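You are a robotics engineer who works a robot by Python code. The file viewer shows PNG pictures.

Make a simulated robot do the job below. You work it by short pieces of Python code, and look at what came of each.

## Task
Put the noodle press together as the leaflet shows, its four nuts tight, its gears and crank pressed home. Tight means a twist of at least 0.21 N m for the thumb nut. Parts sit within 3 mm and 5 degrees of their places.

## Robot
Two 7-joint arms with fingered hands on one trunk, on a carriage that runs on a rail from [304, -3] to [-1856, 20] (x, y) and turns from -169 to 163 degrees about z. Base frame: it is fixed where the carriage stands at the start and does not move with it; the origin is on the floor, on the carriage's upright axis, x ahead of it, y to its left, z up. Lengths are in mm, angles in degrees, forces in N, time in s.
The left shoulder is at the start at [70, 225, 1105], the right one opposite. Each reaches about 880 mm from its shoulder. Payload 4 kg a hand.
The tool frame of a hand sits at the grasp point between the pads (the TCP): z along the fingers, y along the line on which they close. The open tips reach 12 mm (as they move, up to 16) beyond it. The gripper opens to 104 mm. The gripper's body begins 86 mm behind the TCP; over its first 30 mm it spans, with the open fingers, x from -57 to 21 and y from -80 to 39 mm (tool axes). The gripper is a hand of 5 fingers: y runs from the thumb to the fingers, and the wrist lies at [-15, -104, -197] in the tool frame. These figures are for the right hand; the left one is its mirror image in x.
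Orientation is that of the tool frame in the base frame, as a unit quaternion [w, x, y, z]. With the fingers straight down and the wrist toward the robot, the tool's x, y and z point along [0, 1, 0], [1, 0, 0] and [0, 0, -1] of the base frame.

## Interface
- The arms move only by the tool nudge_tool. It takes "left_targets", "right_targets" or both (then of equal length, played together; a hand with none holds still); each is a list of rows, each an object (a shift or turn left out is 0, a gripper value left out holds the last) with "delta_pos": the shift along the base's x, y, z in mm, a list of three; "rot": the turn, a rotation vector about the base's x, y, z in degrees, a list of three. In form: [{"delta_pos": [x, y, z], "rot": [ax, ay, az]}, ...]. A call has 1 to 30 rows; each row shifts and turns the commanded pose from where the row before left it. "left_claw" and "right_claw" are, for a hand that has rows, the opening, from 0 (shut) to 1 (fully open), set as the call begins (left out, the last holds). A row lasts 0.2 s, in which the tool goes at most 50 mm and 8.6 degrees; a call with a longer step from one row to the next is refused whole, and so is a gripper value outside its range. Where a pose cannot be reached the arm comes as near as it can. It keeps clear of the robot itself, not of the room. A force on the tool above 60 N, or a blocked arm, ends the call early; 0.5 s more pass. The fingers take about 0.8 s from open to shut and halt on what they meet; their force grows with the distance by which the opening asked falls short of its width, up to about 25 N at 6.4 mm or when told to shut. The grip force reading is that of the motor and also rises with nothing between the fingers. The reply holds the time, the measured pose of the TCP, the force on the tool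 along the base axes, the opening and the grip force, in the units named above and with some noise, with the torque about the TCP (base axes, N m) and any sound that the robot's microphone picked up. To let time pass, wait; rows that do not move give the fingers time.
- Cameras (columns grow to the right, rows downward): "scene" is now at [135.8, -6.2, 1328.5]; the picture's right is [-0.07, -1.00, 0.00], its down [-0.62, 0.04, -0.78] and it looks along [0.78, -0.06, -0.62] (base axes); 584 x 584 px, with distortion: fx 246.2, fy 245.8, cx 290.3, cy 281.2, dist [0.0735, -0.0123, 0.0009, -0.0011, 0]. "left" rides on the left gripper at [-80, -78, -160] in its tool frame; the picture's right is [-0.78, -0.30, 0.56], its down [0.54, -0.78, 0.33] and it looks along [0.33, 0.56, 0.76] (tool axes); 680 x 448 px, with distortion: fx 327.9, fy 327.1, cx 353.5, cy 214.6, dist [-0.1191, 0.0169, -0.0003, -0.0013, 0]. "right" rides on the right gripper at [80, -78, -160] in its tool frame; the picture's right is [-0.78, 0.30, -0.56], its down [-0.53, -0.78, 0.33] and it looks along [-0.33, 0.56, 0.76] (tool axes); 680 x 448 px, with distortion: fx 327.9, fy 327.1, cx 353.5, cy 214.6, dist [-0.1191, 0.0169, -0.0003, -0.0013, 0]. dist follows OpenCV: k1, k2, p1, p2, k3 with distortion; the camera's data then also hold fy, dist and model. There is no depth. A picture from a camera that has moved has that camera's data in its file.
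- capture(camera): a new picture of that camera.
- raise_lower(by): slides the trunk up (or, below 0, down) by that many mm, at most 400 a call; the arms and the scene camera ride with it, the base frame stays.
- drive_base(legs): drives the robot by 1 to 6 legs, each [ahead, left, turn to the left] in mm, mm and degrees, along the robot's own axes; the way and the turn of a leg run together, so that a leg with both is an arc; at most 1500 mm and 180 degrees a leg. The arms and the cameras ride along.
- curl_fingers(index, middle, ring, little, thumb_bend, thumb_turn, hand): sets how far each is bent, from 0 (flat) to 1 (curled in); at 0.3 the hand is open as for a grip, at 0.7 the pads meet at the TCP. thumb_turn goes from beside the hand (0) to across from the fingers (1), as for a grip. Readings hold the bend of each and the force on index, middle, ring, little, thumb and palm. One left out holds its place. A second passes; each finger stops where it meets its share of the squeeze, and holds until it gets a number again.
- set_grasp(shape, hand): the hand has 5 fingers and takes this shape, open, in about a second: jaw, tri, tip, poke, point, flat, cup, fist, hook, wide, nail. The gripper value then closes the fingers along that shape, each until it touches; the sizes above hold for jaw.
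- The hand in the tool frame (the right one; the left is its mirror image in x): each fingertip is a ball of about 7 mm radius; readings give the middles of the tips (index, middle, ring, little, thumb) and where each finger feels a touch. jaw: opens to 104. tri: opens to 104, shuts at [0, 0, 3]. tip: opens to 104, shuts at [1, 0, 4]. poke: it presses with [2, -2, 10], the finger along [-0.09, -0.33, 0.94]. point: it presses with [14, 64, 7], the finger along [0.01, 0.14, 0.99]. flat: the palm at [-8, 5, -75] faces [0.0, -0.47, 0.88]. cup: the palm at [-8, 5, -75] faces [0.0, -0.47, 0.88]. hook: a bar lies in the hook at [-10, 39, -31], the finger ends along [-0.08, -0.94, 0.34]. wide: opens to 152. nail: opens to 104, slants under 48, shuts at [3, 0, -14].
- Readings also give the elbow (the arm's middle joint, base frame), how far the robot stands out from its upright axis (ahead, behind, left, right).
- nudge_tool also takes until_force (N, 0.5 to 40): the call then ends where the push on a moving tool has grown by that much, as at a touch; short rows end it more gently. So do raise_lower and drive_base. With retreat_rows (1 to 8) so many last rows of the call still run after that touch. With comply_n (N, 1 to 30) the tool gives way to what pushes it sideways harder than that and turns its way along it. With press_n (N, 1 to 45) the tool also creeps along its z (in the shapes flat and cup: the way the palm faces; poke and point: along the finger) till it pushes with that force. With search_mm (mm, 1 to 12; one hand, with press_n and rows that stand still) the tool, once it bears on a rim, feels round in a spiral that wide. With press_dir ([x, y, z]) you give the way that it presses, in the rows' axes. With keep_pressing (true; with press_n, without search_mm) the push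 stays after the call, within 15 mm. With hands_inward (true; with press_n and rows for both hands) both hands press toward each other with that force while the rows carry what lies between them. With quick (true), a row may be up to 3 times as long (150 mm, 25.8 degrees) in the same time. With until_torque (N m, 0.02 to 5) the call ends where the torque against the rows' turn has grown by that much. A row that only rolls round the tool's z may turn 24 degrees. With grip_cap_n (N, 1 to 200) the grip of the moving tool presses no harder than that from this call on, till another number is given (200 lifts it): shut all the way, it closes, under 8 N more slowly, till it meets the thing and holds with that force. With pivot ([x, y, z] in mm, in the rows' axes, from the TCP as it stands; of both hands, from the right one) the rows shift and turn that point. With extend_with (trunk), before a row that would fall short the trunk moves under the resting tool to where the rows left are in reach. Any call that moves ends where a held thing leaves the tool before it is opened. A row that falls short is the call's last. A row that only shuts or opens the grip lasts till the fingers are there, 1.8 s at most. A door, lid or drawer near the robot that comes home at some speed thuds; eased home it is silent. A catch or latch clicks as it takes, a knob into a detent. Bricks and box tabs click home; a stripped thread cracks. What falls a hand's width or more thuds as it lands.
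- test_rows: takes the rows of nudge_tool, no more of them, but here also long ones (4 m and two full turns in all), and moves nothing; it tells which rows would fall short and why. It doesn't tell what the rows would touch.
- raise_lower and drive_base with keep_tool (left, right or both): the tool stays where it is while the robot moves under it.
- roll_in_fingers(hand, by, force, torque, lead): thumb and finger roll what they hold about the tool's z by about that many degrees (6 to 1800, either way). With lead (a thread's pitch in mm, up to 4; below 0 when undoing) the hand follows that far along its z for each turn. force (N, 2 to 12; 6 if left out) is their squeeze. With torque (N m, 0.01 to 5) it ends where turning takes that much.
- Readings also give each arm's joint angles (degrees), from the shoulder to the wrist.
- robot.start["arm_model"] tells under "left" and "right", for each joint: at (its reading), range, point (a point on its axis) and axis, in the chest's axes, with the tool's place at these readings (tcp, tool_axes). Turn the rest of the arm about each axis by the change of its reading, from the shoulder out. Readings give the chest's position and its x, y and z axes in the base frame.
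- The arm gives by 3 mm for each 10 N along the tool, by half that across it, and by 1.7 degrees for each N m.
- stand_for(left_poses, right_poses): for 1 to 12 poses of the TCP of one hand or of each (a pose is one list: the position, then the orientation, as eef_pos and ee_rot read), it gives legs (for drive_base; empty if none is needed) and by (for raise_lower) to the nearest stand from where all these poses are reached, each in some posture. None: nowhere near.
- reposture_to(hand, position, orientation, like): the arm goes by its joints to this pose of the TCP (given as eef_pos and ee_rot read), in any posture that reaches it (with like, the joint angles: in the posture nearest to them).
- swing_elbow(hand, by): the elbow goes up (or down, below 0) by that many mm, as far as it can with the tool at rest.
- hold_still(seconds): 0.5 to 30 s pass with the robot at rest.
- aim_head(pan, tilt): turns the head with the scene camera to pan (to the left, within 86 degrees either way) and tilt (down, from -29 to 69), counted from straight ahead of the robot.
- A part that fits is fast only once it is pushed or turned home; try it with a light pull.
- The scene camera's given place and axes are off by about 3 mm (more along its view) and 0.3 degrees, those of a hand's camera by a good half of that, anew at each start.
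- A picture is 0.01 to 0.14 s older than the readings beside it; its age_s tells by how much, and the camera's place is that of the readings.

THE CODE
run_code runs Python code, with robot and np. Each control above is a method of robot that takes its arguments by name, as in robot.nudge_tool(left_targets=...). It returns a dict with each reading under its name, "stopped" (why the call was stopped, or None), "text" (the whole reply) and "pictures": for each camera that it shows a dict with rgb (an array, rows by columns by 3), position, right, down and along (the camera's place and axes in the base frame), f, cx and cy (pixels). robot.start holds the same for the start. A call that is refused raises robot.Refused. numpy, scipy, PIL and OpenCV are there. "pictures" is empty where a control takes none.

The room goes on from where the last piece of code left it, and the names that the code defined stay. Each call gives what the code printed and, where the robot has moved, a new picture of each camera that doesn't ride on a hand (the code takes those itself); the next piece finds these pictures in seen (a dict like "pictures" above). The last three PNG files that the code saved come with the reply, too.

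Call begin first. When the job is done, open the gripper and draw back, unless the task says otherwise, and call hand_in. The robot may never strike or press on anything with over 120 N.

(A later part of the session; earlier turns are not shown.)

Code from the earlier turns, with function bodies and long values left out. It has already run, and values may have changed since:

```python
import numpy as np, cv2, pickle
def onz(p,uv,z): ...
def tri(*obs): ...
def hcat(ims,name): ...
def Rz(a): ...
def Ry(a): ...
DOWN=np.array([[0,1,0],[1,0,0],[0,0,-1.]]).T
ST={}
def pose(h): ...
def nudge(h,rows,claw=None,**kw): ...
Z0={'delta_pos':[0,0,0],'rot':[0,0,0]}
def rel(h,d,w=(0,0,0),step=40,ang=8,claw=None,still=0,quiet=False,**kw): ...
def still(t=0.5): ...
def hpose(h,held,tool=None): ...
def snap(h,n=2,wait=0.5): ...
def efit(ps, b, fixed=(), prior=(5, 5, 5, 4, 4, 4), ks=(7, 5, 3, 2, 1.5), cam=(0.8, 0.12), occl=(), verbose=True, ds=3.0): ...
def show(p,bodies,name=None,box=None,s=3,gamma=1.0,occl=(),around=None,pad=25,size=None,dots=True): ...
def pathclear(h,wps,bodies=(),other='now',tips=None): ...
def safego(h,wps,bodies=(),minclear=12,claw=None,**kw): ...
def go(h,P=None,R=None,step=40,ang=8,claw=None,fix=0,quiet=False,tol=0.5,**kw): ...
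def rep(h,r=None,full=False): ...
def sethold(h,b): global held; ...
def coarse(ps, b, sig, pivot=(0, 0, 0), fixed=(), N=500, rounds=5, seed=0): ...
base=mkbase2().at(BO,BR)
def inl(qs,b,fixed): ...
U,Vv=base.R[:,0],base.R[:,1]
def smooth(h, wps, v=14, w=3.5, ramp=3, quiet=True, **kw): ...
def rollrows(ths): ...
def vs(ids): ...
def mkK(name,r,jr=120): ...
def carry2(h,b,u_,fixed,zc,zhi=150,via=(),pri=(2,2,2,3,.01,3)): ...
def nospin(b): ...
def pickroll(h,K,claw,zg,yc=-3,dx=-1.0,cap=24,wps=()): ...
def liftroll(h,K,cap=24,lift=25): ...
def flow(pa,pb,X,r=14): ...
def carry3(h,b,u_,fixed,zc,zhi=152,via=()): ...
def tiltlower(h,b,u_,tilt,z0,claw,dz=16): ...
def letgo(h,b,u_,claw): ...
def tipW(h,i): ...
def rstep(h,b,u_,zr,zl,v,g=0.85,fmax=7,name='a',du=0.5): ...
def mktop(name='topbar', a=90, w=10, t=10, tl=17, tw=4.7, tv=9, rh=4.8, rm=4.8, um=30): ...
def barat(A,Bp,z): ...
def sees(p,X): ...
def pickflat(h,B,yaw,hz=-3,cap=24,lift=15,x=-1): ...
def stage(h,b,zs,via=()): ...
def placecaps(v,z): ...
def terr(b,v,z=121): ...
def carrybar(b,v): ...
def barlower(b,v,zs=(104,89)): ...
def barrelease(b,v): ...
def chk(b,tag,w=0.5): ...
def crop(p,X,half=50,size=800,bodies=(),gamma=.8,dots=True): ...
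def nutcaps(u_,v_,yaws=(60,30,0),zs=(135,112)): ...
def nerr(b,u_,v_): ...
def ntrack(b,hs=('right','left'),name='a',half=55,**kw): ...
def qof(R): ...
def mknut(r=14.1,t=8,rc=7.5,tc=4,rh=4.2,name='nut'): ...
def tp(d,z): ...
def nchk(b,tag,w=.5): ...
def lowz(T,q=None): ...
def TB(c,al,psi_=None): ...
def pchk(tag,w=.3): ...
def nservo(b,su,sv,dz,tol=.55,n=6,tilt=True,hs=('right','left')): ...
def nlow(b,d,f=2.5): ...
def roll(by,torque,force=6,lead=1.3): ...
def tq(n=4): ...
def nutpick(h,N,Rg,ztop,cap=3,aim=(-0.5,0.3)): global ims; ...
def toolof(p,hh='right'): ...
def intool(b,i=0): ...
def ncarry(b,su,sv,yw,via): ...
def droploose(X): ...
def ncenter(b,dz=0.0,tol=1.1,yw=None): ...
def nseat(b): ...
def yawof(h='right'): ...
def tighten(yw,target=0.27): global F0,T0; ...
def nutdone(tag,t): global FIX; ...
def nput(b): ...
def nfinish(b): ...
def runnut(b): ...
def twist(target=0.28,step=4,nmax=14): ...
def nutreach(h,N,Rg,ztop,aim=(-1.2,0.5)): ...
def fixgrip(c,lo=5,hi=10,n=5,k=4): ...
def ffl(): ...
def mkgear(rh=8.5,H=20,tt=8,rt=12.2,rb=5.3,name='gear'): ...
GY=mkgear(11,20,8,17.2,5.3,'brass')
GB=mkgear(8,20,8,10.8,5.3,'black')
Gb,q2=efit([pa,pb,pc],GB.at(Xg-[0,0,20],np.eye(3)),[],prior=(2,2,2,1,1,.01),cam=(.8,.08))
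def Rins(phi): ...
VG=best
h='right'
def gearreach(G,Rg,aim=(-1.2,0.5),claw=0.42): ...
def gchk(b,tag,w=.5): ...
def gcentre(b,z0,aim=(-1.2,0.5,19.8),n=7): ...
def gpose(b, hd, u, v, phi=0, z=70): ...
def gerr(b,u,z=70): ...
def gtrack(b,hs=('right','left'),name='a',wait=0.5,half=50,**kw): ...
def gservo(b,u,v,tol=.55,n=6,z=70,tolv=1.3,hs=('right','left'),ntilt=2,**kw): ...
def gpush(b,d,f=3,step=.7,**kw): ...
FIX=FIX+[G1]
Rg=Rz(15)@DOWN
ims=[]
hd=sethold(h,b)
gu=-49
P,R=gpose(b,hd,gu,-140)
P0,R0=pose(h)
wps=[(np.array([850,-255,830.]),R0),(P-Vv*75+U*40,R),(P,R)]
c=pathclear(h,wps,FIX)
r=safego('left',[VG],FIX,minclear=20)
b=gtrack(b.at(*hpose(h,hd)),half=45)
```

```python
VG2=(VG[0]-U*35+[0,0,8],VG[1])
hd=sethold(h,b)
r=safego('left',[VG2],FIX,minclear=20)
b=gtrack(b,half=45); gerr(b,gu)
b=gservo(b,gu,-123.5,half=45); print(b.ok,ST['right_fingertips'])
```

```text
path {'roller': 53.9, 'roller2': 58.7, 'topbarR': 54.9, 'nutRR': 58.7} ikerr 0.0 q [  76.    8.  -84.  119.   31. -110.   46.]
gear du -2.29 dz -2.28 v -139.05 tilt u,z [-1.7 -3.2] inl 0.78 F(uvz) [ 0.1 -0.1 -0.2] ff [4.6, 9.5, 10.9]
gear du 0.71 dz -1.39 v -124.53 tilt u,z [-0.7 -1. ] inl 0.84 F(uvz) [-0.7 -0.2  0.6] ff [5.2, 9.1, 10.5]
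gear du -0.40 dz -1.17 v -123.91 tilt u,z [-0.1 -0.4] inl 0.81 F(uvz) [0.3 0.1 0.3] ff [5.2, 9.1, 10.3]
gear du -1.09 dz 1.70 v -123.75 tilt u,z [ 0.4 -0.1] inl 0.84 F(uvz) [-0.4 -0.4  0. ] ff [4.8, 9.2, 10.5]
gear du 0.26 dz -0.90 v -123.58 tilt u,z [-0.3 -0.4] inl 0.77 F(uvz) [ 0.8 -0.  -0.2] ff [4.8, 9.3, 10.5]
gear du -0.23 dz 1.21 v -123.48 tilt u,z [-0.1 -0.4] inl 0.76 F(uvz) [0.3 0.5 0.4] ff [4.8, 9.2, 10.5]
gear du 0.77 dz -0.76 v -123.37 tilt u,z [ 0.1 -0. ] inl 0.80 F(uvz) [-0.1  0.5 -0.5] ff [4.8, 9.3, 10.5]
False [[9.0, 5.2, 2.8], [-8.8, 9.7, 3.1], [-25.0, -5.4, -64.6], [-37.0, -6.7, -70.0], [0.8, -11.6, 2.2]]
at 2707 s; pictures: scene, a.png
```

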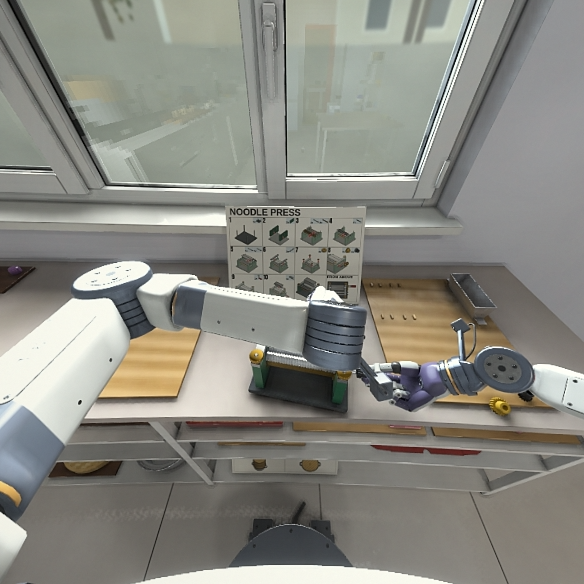

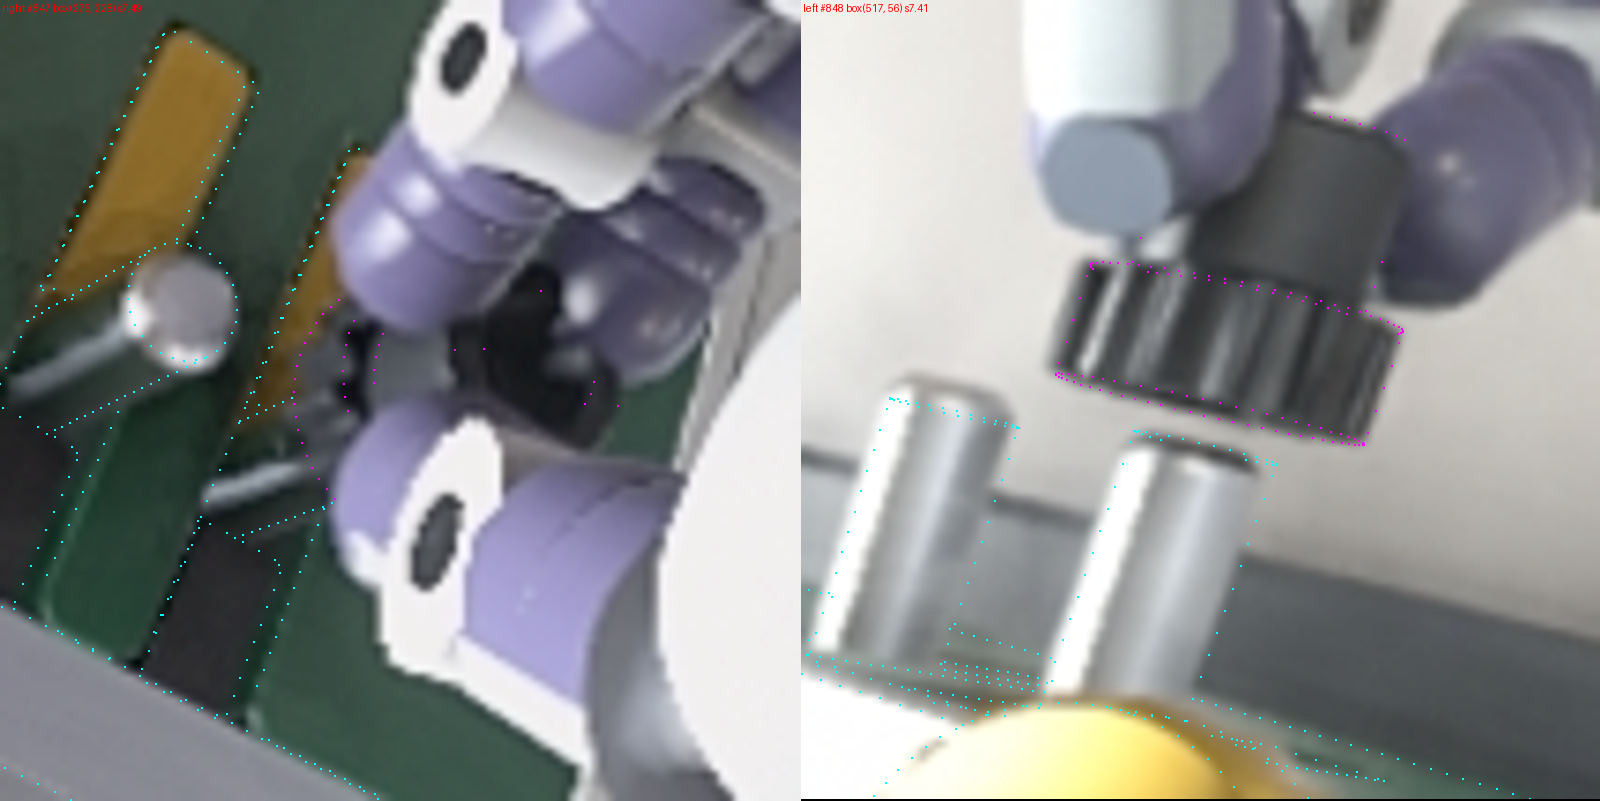

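```python
b,r=gpush(b,10,half=45)
if not r['stopped'] and base.L([b.O])[0][1]>-117:
    b,r=gpush(b,-98.5-base.L([b.O])[0][1],f=4,half=45)
print(ST['right_fingertips'])
```

```text
stopped False mean F [-0.2 -0.4  0. ] heard None None
gear du 0.64 dz -0.21 v -113.12 tilt u,z [-1.2 -0.7] inl 0.76 F(uvz) [0.4 0.1 0.2] ff [5.1, 9.1, 10.8]
r P[675.0, -142.2, 829.3] F[1.0, -1.9, 1.3] T[-0.01, 0.01, 0.01] gap 7.6 ff[5.1, 9.4, 0.0, 0.1, 11.2]
   STOP=stopped in row 21 (right hand) by asked force :: heard: snap
stopped True mean F [ 0.8 -2.6  0.5] heard snap None
coarse [-0.8  1.1 -6.3 -3.   2.5  0. ]
inliers 0.29, after search 0.57
gear du 0.41 dz 1.26 v -91.74 tilt u,z [ 1.  -3.8] inl 0.57 F(uvz) [-0.  -2.5  0.6] ff [5.1, 9.3, 11.3]
[[7.4, 4.9, 3.0], [-9.2, 9.6, 3.4], [-25.0, -5.4, -64.6], [-37.0, -6.7, -70.0], [-0.9, -11.2, 2.5]]
at 2716 s; pictures: scene, a.png
```

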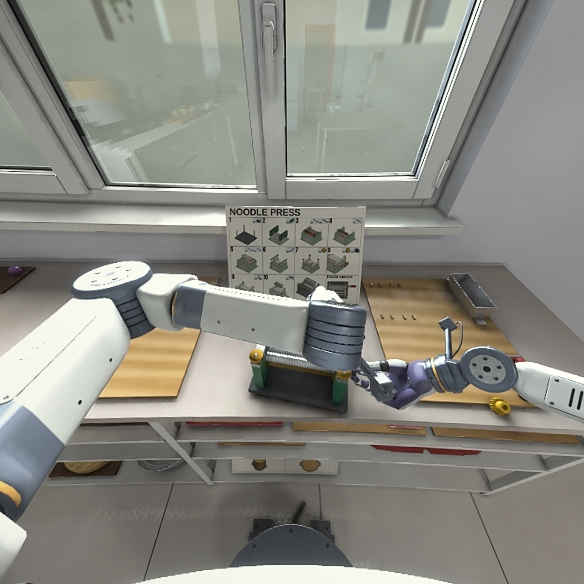

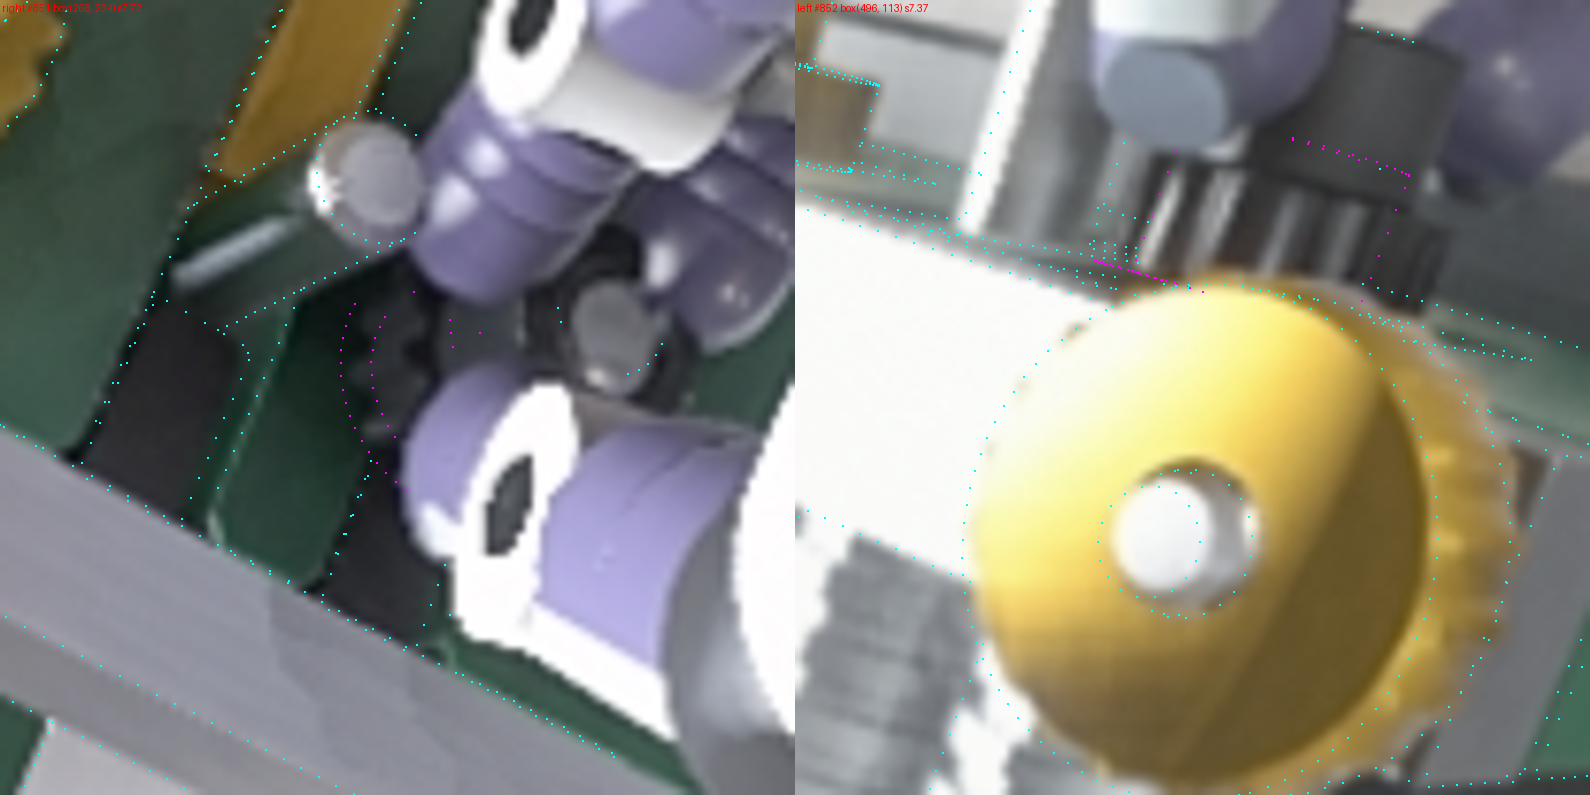

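```python
def gfinish(b,gu,claw,vv=-100.6):
    ST.pop('heard',None)
    r=rel(h,-Vv*6,step=.6,until_force=6,quiet=True); still(.5); print('pull',bool(r['stopped']),np.round(base.R.T@np.array(ST[h+'_mean force']),1),ST.pop('heard',None))
    pp=[snap(x,2,0) for x in ('right','left')]
    r=rel(h,Vv*7,step=.7,until_force=7,quiet=True); still(.5); print('push',bool(r['stopped']),np.round(base.R.T@np.array(ST[h+'_mean force']),1),ST.pop('heard',None))
    rel(h,-Vv*2,step=1,quiet=True)
    nudge(h,[Z0]*4,claw=claw)
    r=rel(h,-Vv*50,step=5,until_force=5)
    Rb=np.array([U,np.cross(-Vv,U),-Vv]).T
    b=gtrack(b.at(base.W([[gu,vv,70]])[0],Rb),pri=(.7,.7,.7,1,1,.01),minin=0,half=45); gerr(b,gu)
    hcat([crop(q,b.O-Vv*10,45*250/np.linalg.norm(np.array(q['position'])-b.O),700,[],gamma=.65) for q in pp],'b')
    return b
b=gfinish(b,gu,0.22)
```

```text
pull False [ 1.   5.1 -0.1] None
push False [ 1.1 -3.   0.4] None
r P[666.4, -193.4, 829.8] F[0.0, 0.5, -0.3] T[0.0, 0.01, 0.04] gap 25.1 ff[0.0, 0.0, 0.0, 0.0, 0.0]
gear du -0.74 dz 0.31 v -100.72 tilt u,z [-0.3 -0.1] inl 0.76 F(uvz) [ 0.5  0.3 -1.3] ff [0.0, 0.1, 0.1]
at 2727 s; pictures: scene, a.png, b.png
```

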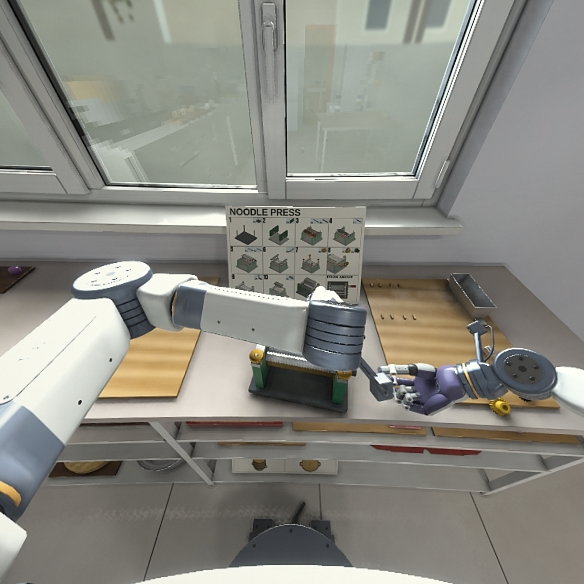

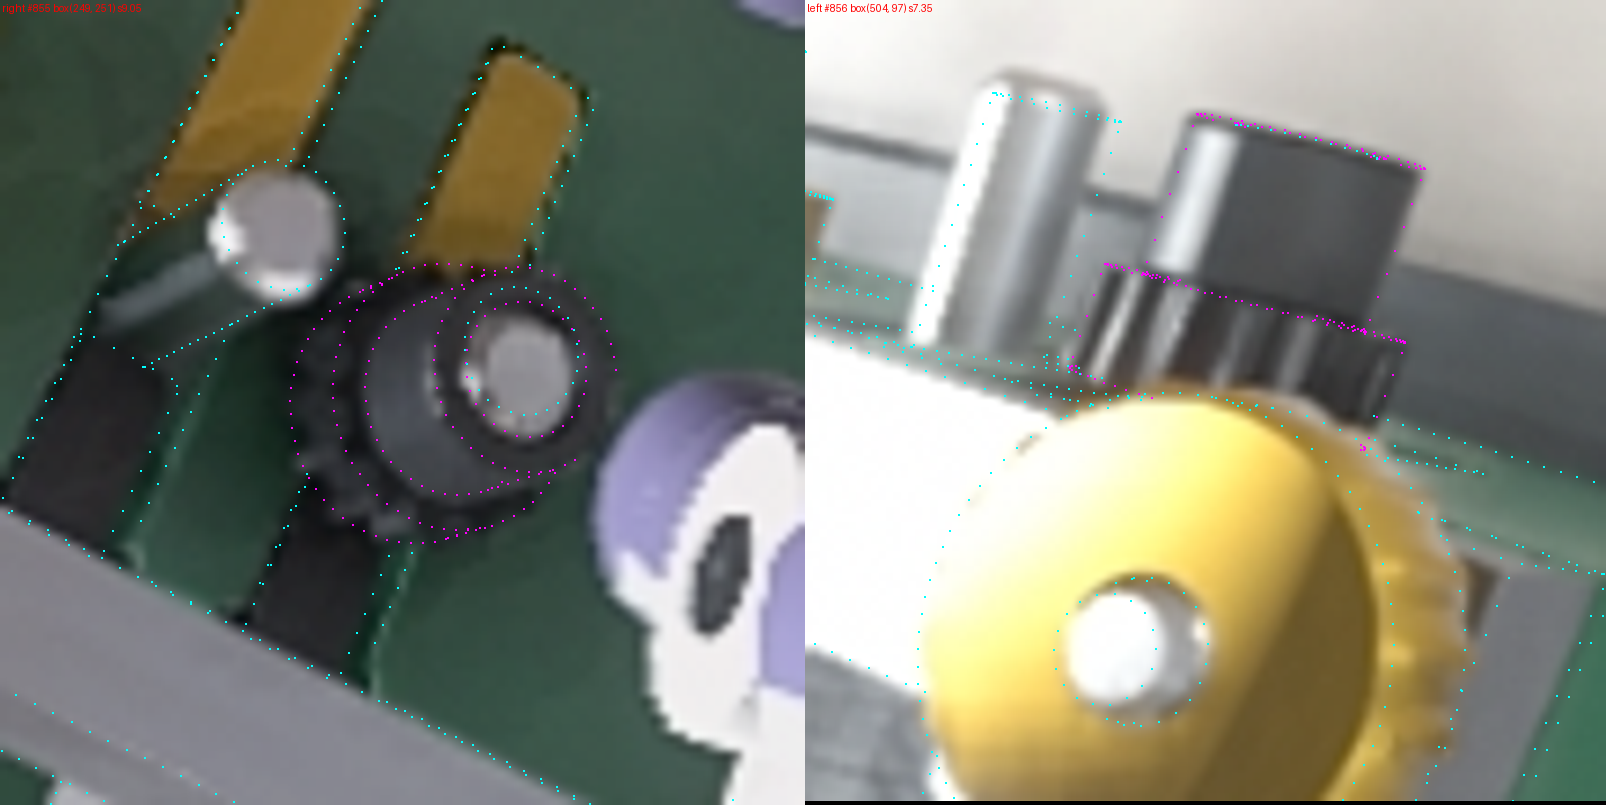

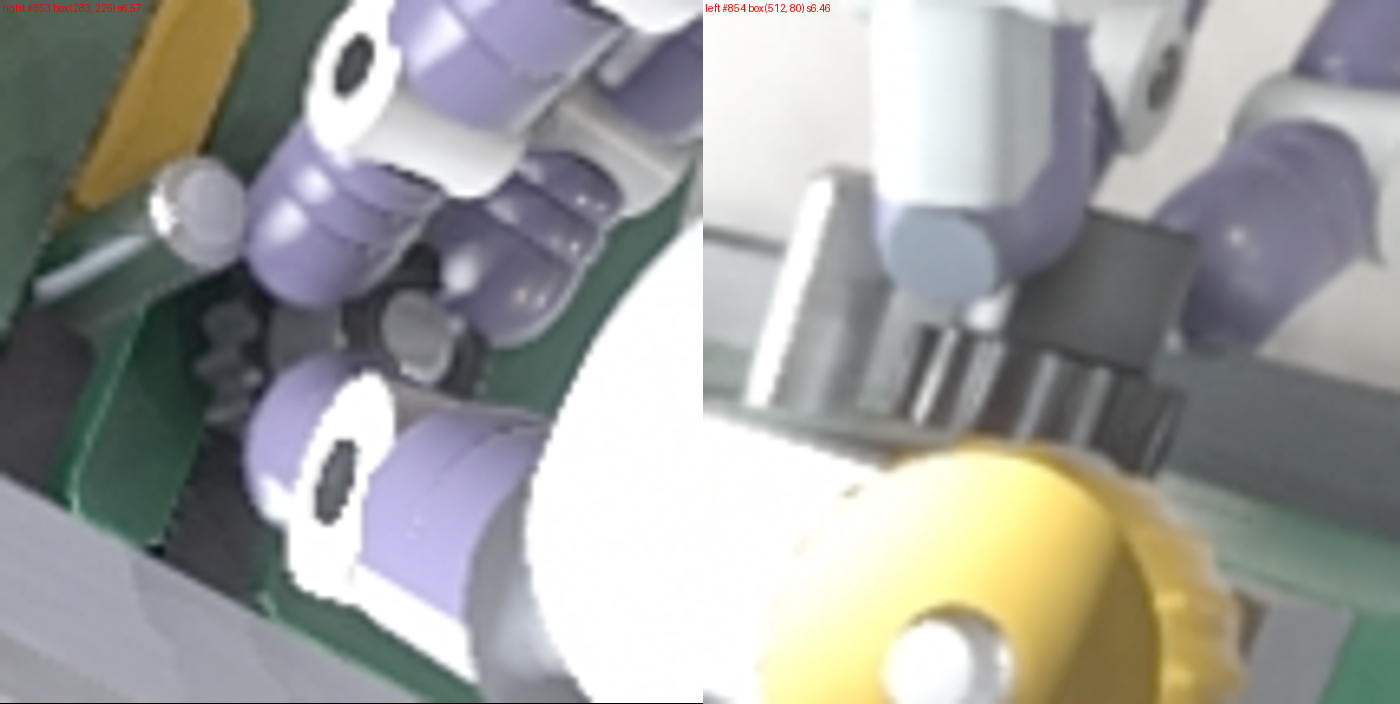

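```python
G2=b; G2.name='gear2'; FIX=FIX+[G2]
P0,R0=pose(h)
Rg=Rz(-10)@DOWN
r=safego(h,[(P0-Vv*60+[0,0,15],R0),(np.array([670,-440,850.]),Rg),(np.array([660,-490,825.]),Rg)],FIX,minclear=10,claw=0.42)
p1=snap(h)
r=safego(h,[(np.array([660,-490,825.]),Rz(-45)@DOWN)],FIX,minclear=10)
p2=snap(h)
hcat([show(p1,[],box=(0,0,680,448),s=1.45),show(p2,[],box=(0,0,680,448),s=1.45)],'a')
```

```text
path {'room': 48.7, 'rightparts': 34.2} ikerr 0.0 q [ 43. 107. -73. 123.  51. -31.  55.]
path {'rightparts': 33.4} ikerr 0.0 q [ 48. 100. -71. 129.  40. -65.  94.]
at 2735 s; pictures: scene, a.png
```

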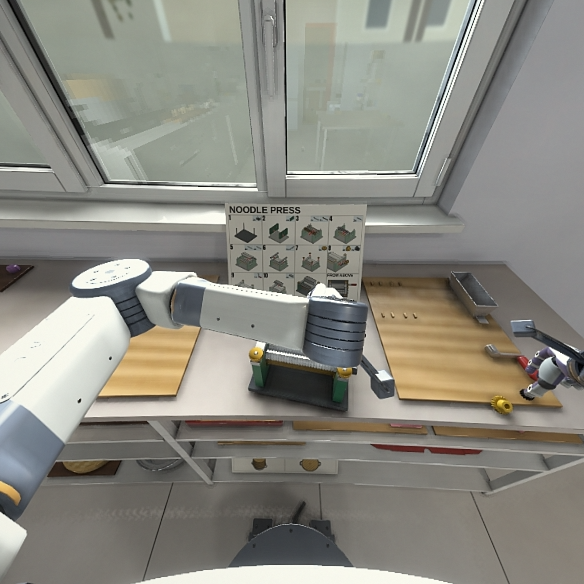

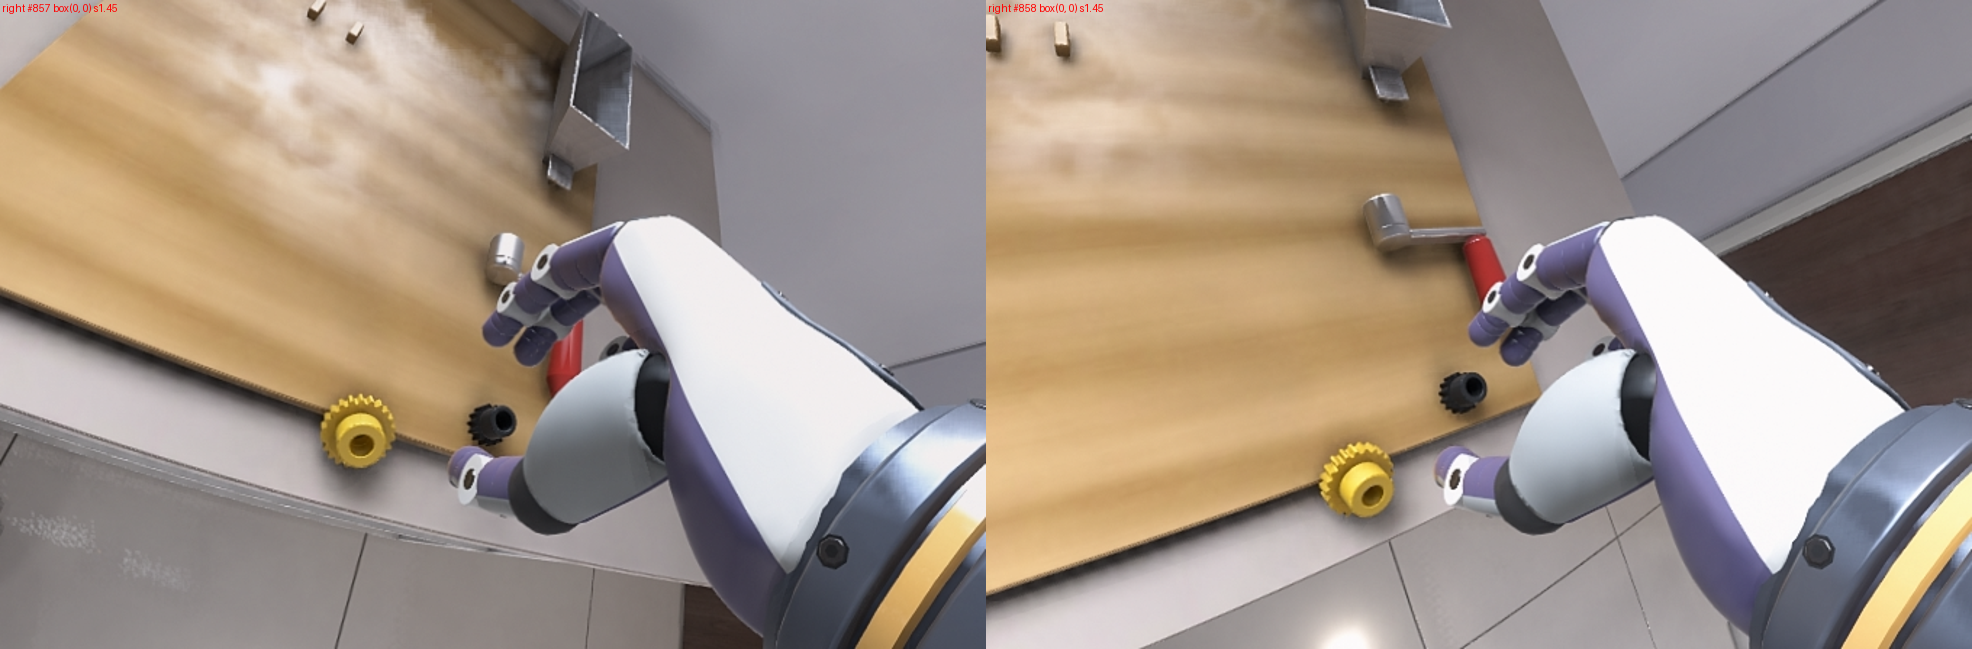

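```python
T=tri((p1,(360/1.45,445/1.45)),(p2,((1373-986)/1.45,493/1.45))); print(T)
T=T[0] if isinstance(T,tuple) else T
Rt=Ry(-22)
g=GY.at(T-Rt@[0,0,20],Rt)
g=coarse([p1,p2],g,(2,2,2,10,10,.01),(0,0,20),[])
g,qs=efit([p1,p2],g,[],prior=(3,3,3,6,6,.01),cam=(.01,.01)); print(g.O,g.R[:,2],inl(qs,g,[]))
Gy2=g
Tb=onz(p2,((1474-986)/1.45,385/1.45),768.1); print(Tb)
g=GB.at(np.array(Tb).ravel()-[0,0,20],np.eye(3)); g,qs2=efit([p1,p2],g,[],prior=(3,3,1,1,1,.01),cam=(.01,.01)); print(g.O,g.R[:,2],inl(qs2,g,[])); Gb2=g
hcat([crop(q,Gy2.O+[0,0,8],40,480,[Gy2]) for q in qs]+[crop(q,Gb2.O+[0,0,8],30,480,[Gb2],gamma=.6) for q in qs2],'a')
```

```text
(array([ 636.23, -456.9 ,  762.56]), array([0.92, 0.93]))
coarse [-0.6  0.   0.3  0.4  1.5 -0. ]
efit d [  4.91   0.46   1.59   0.79 -13.18  -0.  ] sd [0.3  0.28 0.66 0.92 0.99 0.01] inl 249/310 fixed 0/0 cam [[-0.0, 0.0, -0.0, -0.0, -0.0, 0.0], [0.0, -0.0, 0.0, 0.0, 0.0, 0.0]]
[ 646.57 -456.3   747.11] [-0.55 -0.02  0.83] 0.8516129032258064
[ 668.85 -525.85  768.1 ]
efit d [-0.84  0.59  0.24 -0.08 -0.04  0.  ] sd [0.28 0.51 0.74 0.87 0.81 0.01] inl 149/216 fixed 0/0 cam [[-0.0, 0.0, 0.0, -0.0, -0.0, 0.0], [0.0, -0.0, 0.0, 0.0, 0.0, -0.0]]
[ 668.01 -525.27  748.34] [-0.  0.  1.] 0.7685185185185185
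at 2735 s; pictures: a.png
```

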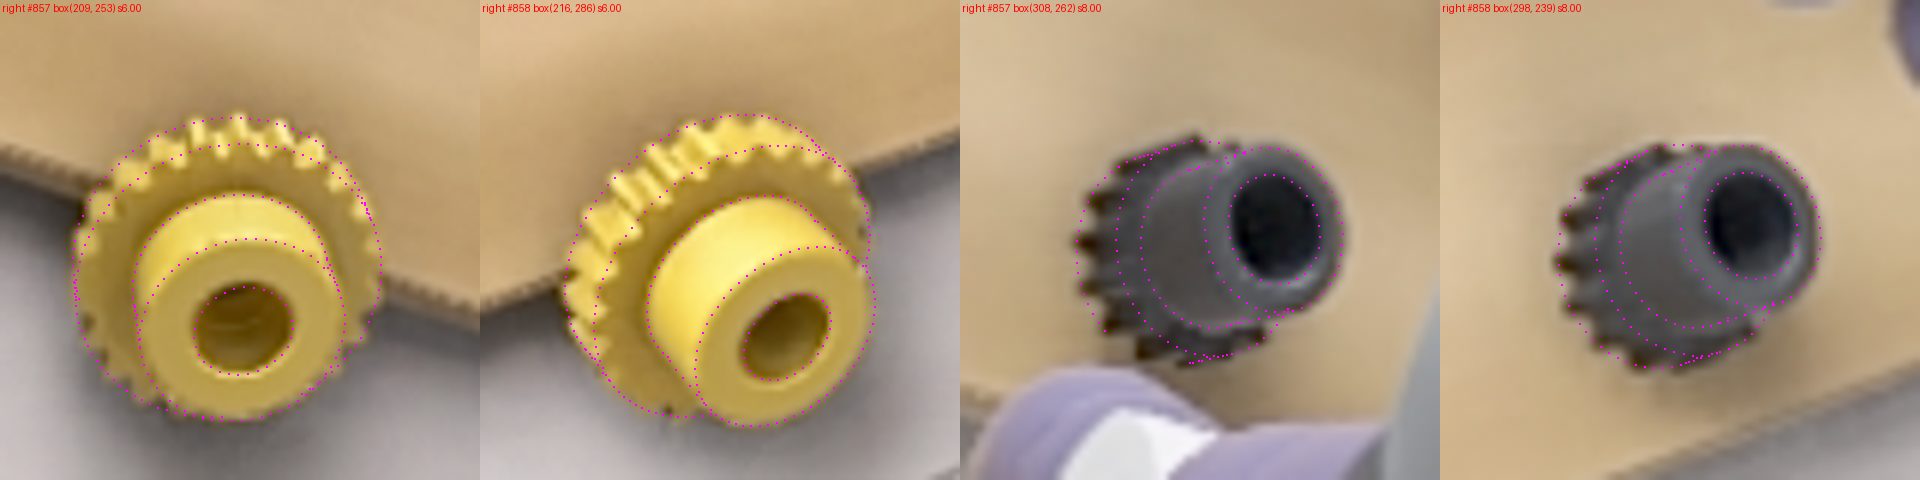

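```python
Rg=Rz(-10)@DOWN
go(h,Gb2.O+[0,0,70],Rg,quiet=True)
b=gearreach(Gb2.at([Gb2.O[0],Gb2.O[1],748.1],np.eye(3)),Rg,aim=(0.8,0.5),claw=0.33)
b=gcentre(b,748.1,aim=(0.8,0.5,19.8)); print(b.ok,pose(h)[0])
hcat([crop(b.qs[0],b.O+[0,0,14],90,800,[b],gamma=.6)],'a')
```

```text
[ 669.4  -525.56  748.3 ] 0.7706422018348624
off [-0.8 -2.8 25.1] 0.76
off [-1.4 -1.4 24.8] 0.77
off [-0.8 -0.4 25.9] 0.72
off [-1.4 -0.4  5.9] 0.77 [-0.2 -0.7  0.4]
off [-0.4  0.4  2.4] 0.72 [-0.2  0.6 -0.4]
off [-0.4 -0.8  0.6] 0.73 [-0.4 -0.3  0.4]
True [ 668.5 -526.8  767.5]
at 2747 s; pictures: scene, a.png
```

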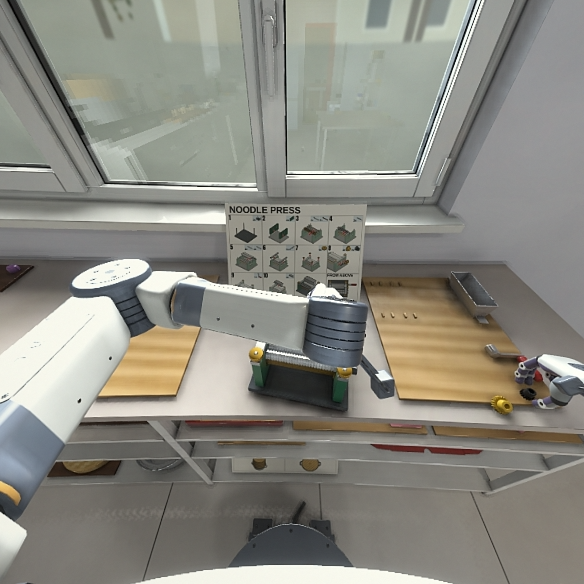

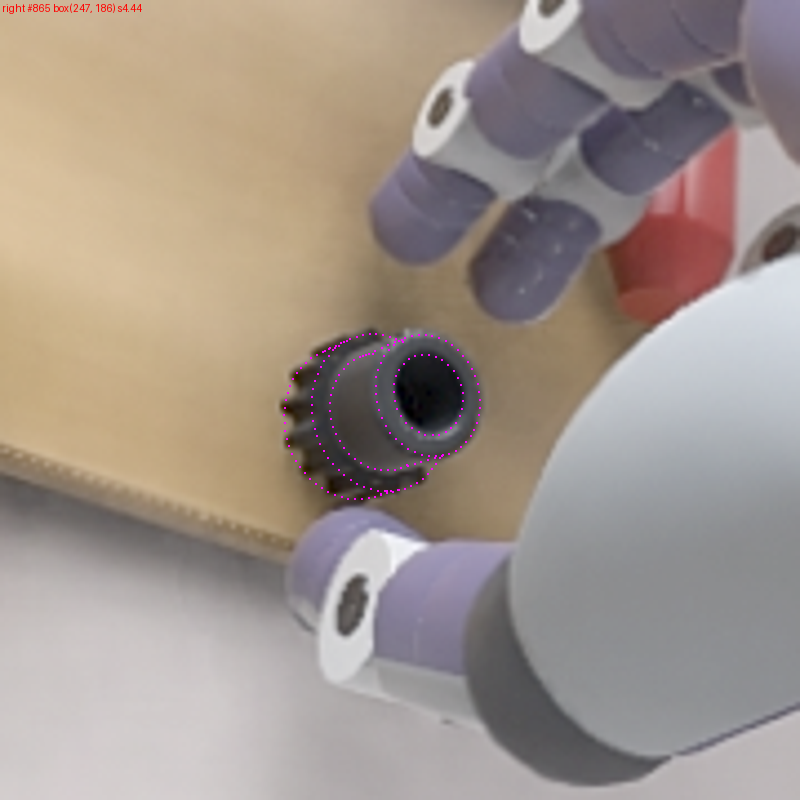

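```python
r=nudge(h,[Z0]*5,claw=0,grip_cap_n=13); rep(h,r)
ims=[]
b=gchk(b,'closed',0)
hd=sethold(h,b); r=rel(h,[0,0,15],step=3,quiet=True); rep(h,r)
b=gchk(b.at(*hpose(h,hd)),'lifted',0)
print(ST['right_fingertips'])
hcat(ims,'a')
```

```text
r P[668.6, -526.7, 768.0] F[0.1, 0.0, 0.2] T[0.01, 0.01, 0.01] gap 4.6 ff[5.5, 4.5, 0.0, 0.1, 9.8]
closed in tool [ 0.   0.5 20.5] tilt [-0.7  3.2] 0.70 gap 4.6 ff [5.5, 4.5, 9.8] touch [[5.9, 6.8, 4.6], [-5.4, 7.6, 9.6], [-1.0, -8.0, 3.4]]
r P[666.0, -526.7, 784.4] F[-0.3, 0.3, 0.6] T[0.0, -0.01, -0.03] gap 5.0 ff[6.3, 4.3, 0.1, 0.2, 10.6]
lifted in tool [ 0.4  0.2 18.7] tilt [1.3 2.8] 0.74 gap 5.0 ff [6.3, 4.3, 10.6] touch [[7.5, 6.1, 4.4], [-5.5, 7.9, 8.6], [0.4, -7.7, 3.4]]
[[8.6, 10.6, 5.3], [-9.4, 10.6, 3.7], [-24.2, -5.8, -65.2], [-37.6, -6.3, -71.1], [-0.9, -13.7, 2.7]]
at 2750 s; pictures: scene, a.png
```

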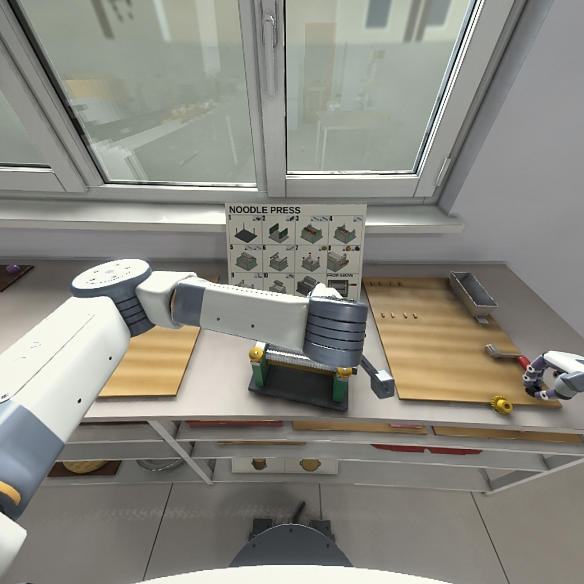

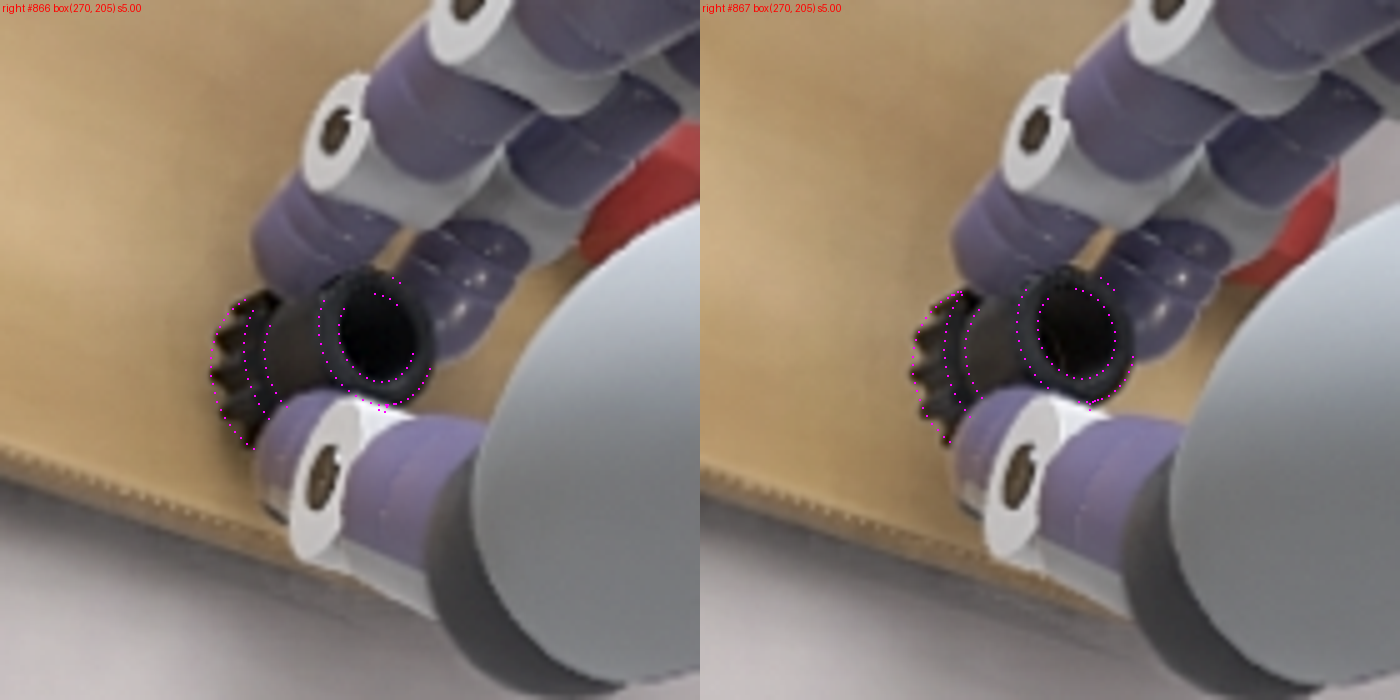

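```python
hd=sethold(h,b); gu=-27.3
P,R=gpose(b,hd,gu,-138)
P0,R0=pose(h)
wps=[(np.array([715,-470,825.]),R0),(P-Vv*90+U*20+[0,0,5],R),(P,R)]
c=pathclear(h,wps,FIX); assert c[1]<1
r=smooth(h,wps,v=16,w=5); rep(h,r)
assert not r['stopped']
b=gtrack(b.at(*hpose(h,hd)),half=45); gerr(b,gu); print(np.round(intool(b),1),ST[h+'_finger_gap'],ST['right_fingertips'])
if b.score>.6: b=gservo(b,gu,-123.5,half=45,tol=.8,n=4); print(b.ok)
```

```text
path {'room': 42.1, 'rightparts': 6.1, 'cutter': 25.9, 'cutter2': 25.5, 'roller': 36.5, 'gear1': 31.0, 'gear2': 25.4, 'plate': 44.6, 'scraper': 53.0, 'comb': 45.4, 'roller2': 55.0, 'topbarR': 45.6} ikerr 0.0 q [ 40.  79. -69. 120. 115. -36. 115.]
r P[684.8, -180.3, 830.5] F[0.2, 1.2, -0.1] T[0.01, 0.01, 0.01] gap 5.3 ff[6.5, 5.4, 0.0, 0.0, 10.5]
gear du -0.78 dz 1.29 v -139.40 tilt u,z [-2.1  0.4] inl 0.83 F(uvz) [-0.  -0.4 -1. ] ff [6.4, 5.5, 10.5]
[ 1.7 -0.  18.5] 5.3 [[8.6, 10.6, 5.3], [-9.4, 10.6, 3.7], [-24.7, -3.4, -65.1], [-37.6, -6.3, -71.1], [-0.9, -13.7, 2.7]]
gear du 0.86 dz 0.39 v -124.72 tilt u,z [-1.   0.5] inl 0.81 F(uvz) [-0.5 -0.5  0.8] ff [6.7, 4.7, 9.8]
gear du -0.82 dz -0.05 v -124.30 tilt u,z [-0.4 -1.3] inl 0.80 F(uvz) [ 0.2  1.1 -0.4] ff [6.5, 5.4, 10.5]
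gear du -2.17 dz 2.50 v -121.74 tilt u,z [-0.9 -0.1] inl 0.60 F(uvz) [-0.8  0.5  0.4] ff [6.5, 5.4, 10.5]
gear du 1.01 dz -1.53 v -124.09 tilt u,z [-0.2 -0.9] inl 0.81 F(uvz) [-1.2  0.3 -0.1] ff [6.4, 5.5, 10.5]
False
at 2766 s; pictures: scene, a.png
```

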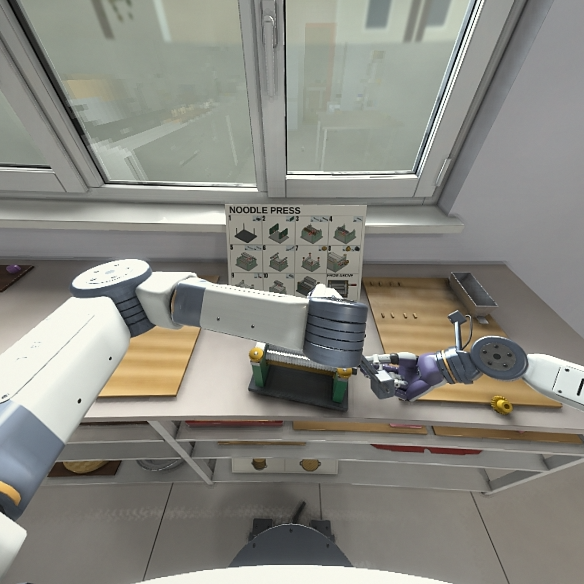

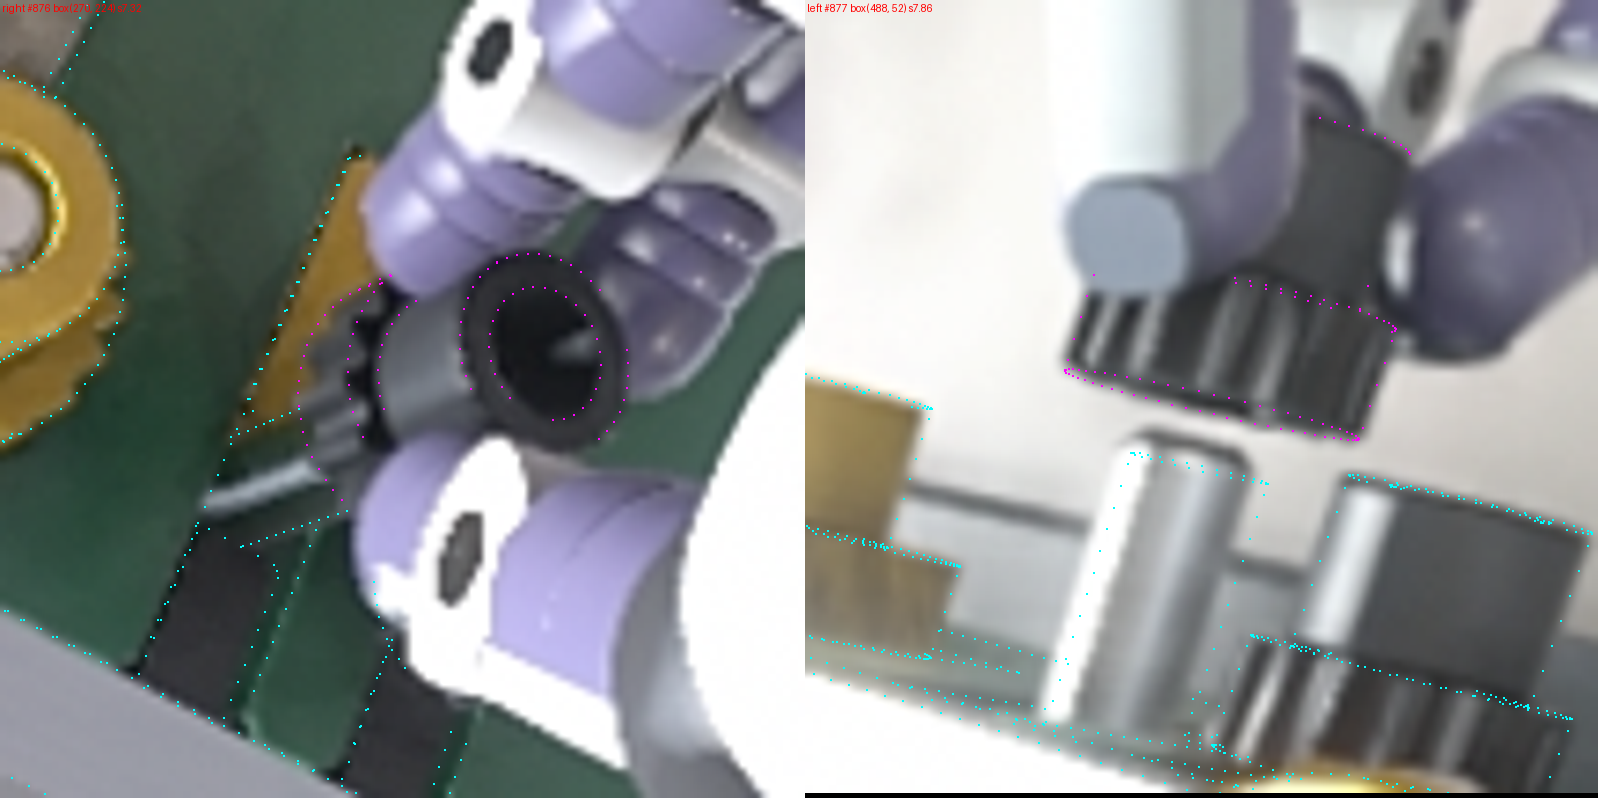

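```python
hd=sethold(h,b); rel(h,base.R@[-.3,1,.5],step=.5,quiet=True)
b=gtrack(b.at(*hpose(h,hd)),half=45); e,t=gerr(b,gu)
if np.hypot(e[0],e[2])<1.5:
    b,r=gpush(b,10,half=45)
```

```text
gear du 1.02 dz -1.51 v -124.00 tilt u,z [-0.2 -0.9] inl 0.81 F(uvz) [0.8 0.1 0.4] ff [6.5, 5.4, 10.5]
at 2768 s; pictures: scene, a.png
```

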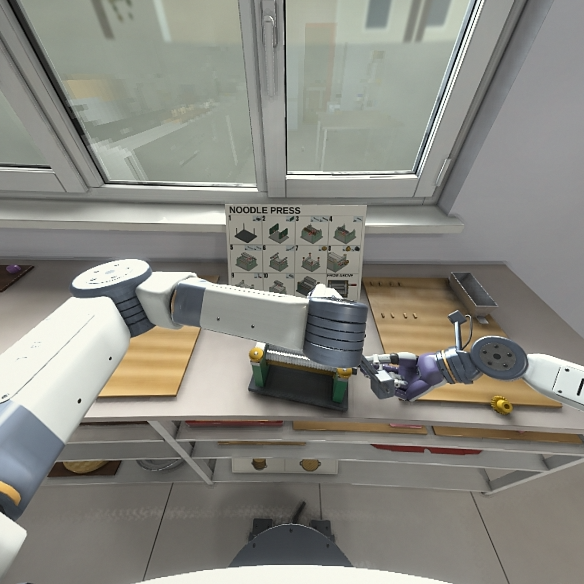

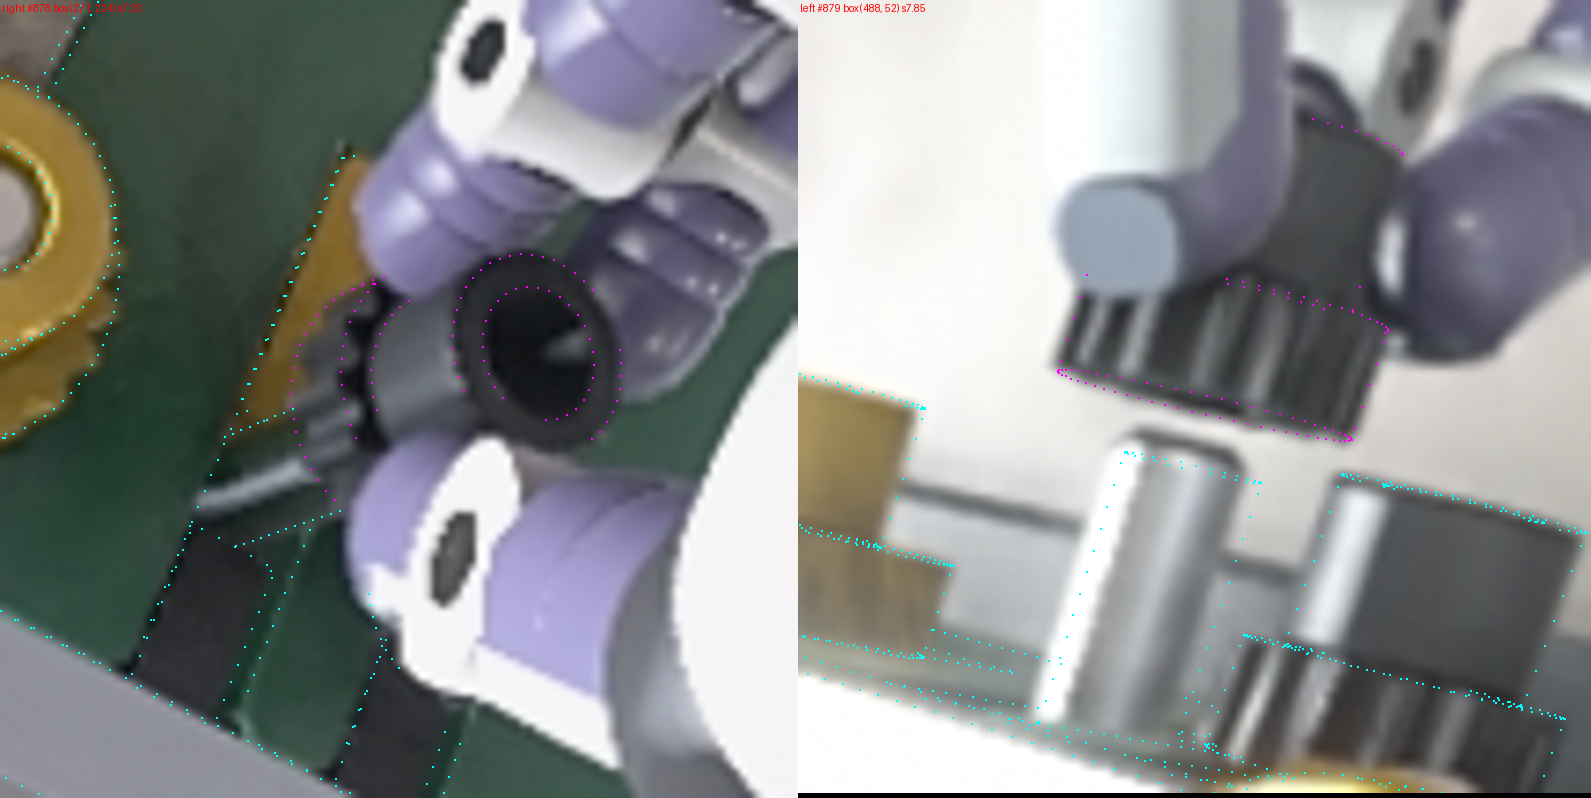

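```python
for i in range(3):
    hd=sethold(h,b); rel(h,base.R@[-.35*e[0],1,-.35*e[2]],step=.5,quiet=True,until_force=3)
    b=gtrack(b.at(*hpose(h,hd)),half=45); e,t=gerr(b,gu)
    if np.hypot(e[0],e[2])<1.3 or e[1]>-121.5: break
if np.hypot(e[0],e[2])<1.6:
    b,r=gpush(b,9,half=45)
```

```text
gear du 0.92 dz -0.17 v -123.10 tilt u,z [-0.3 -1.4] inl 0.86 F(uvz) [0.4 0.5 0.5] ff [6.5, 5.4, 10.6]
stopped False mean F [-0.  -0.1  0.2] heard None None
gear du 1.09 dz 0.62 v -113.62 tilt u,z [-0.4 -2.9] inl 0.79 F(uvz) [-0.3 -1.   0.2] ff [5.8, 5.7, 9.8]
at 2772 s; pictures: scene, a.png
```

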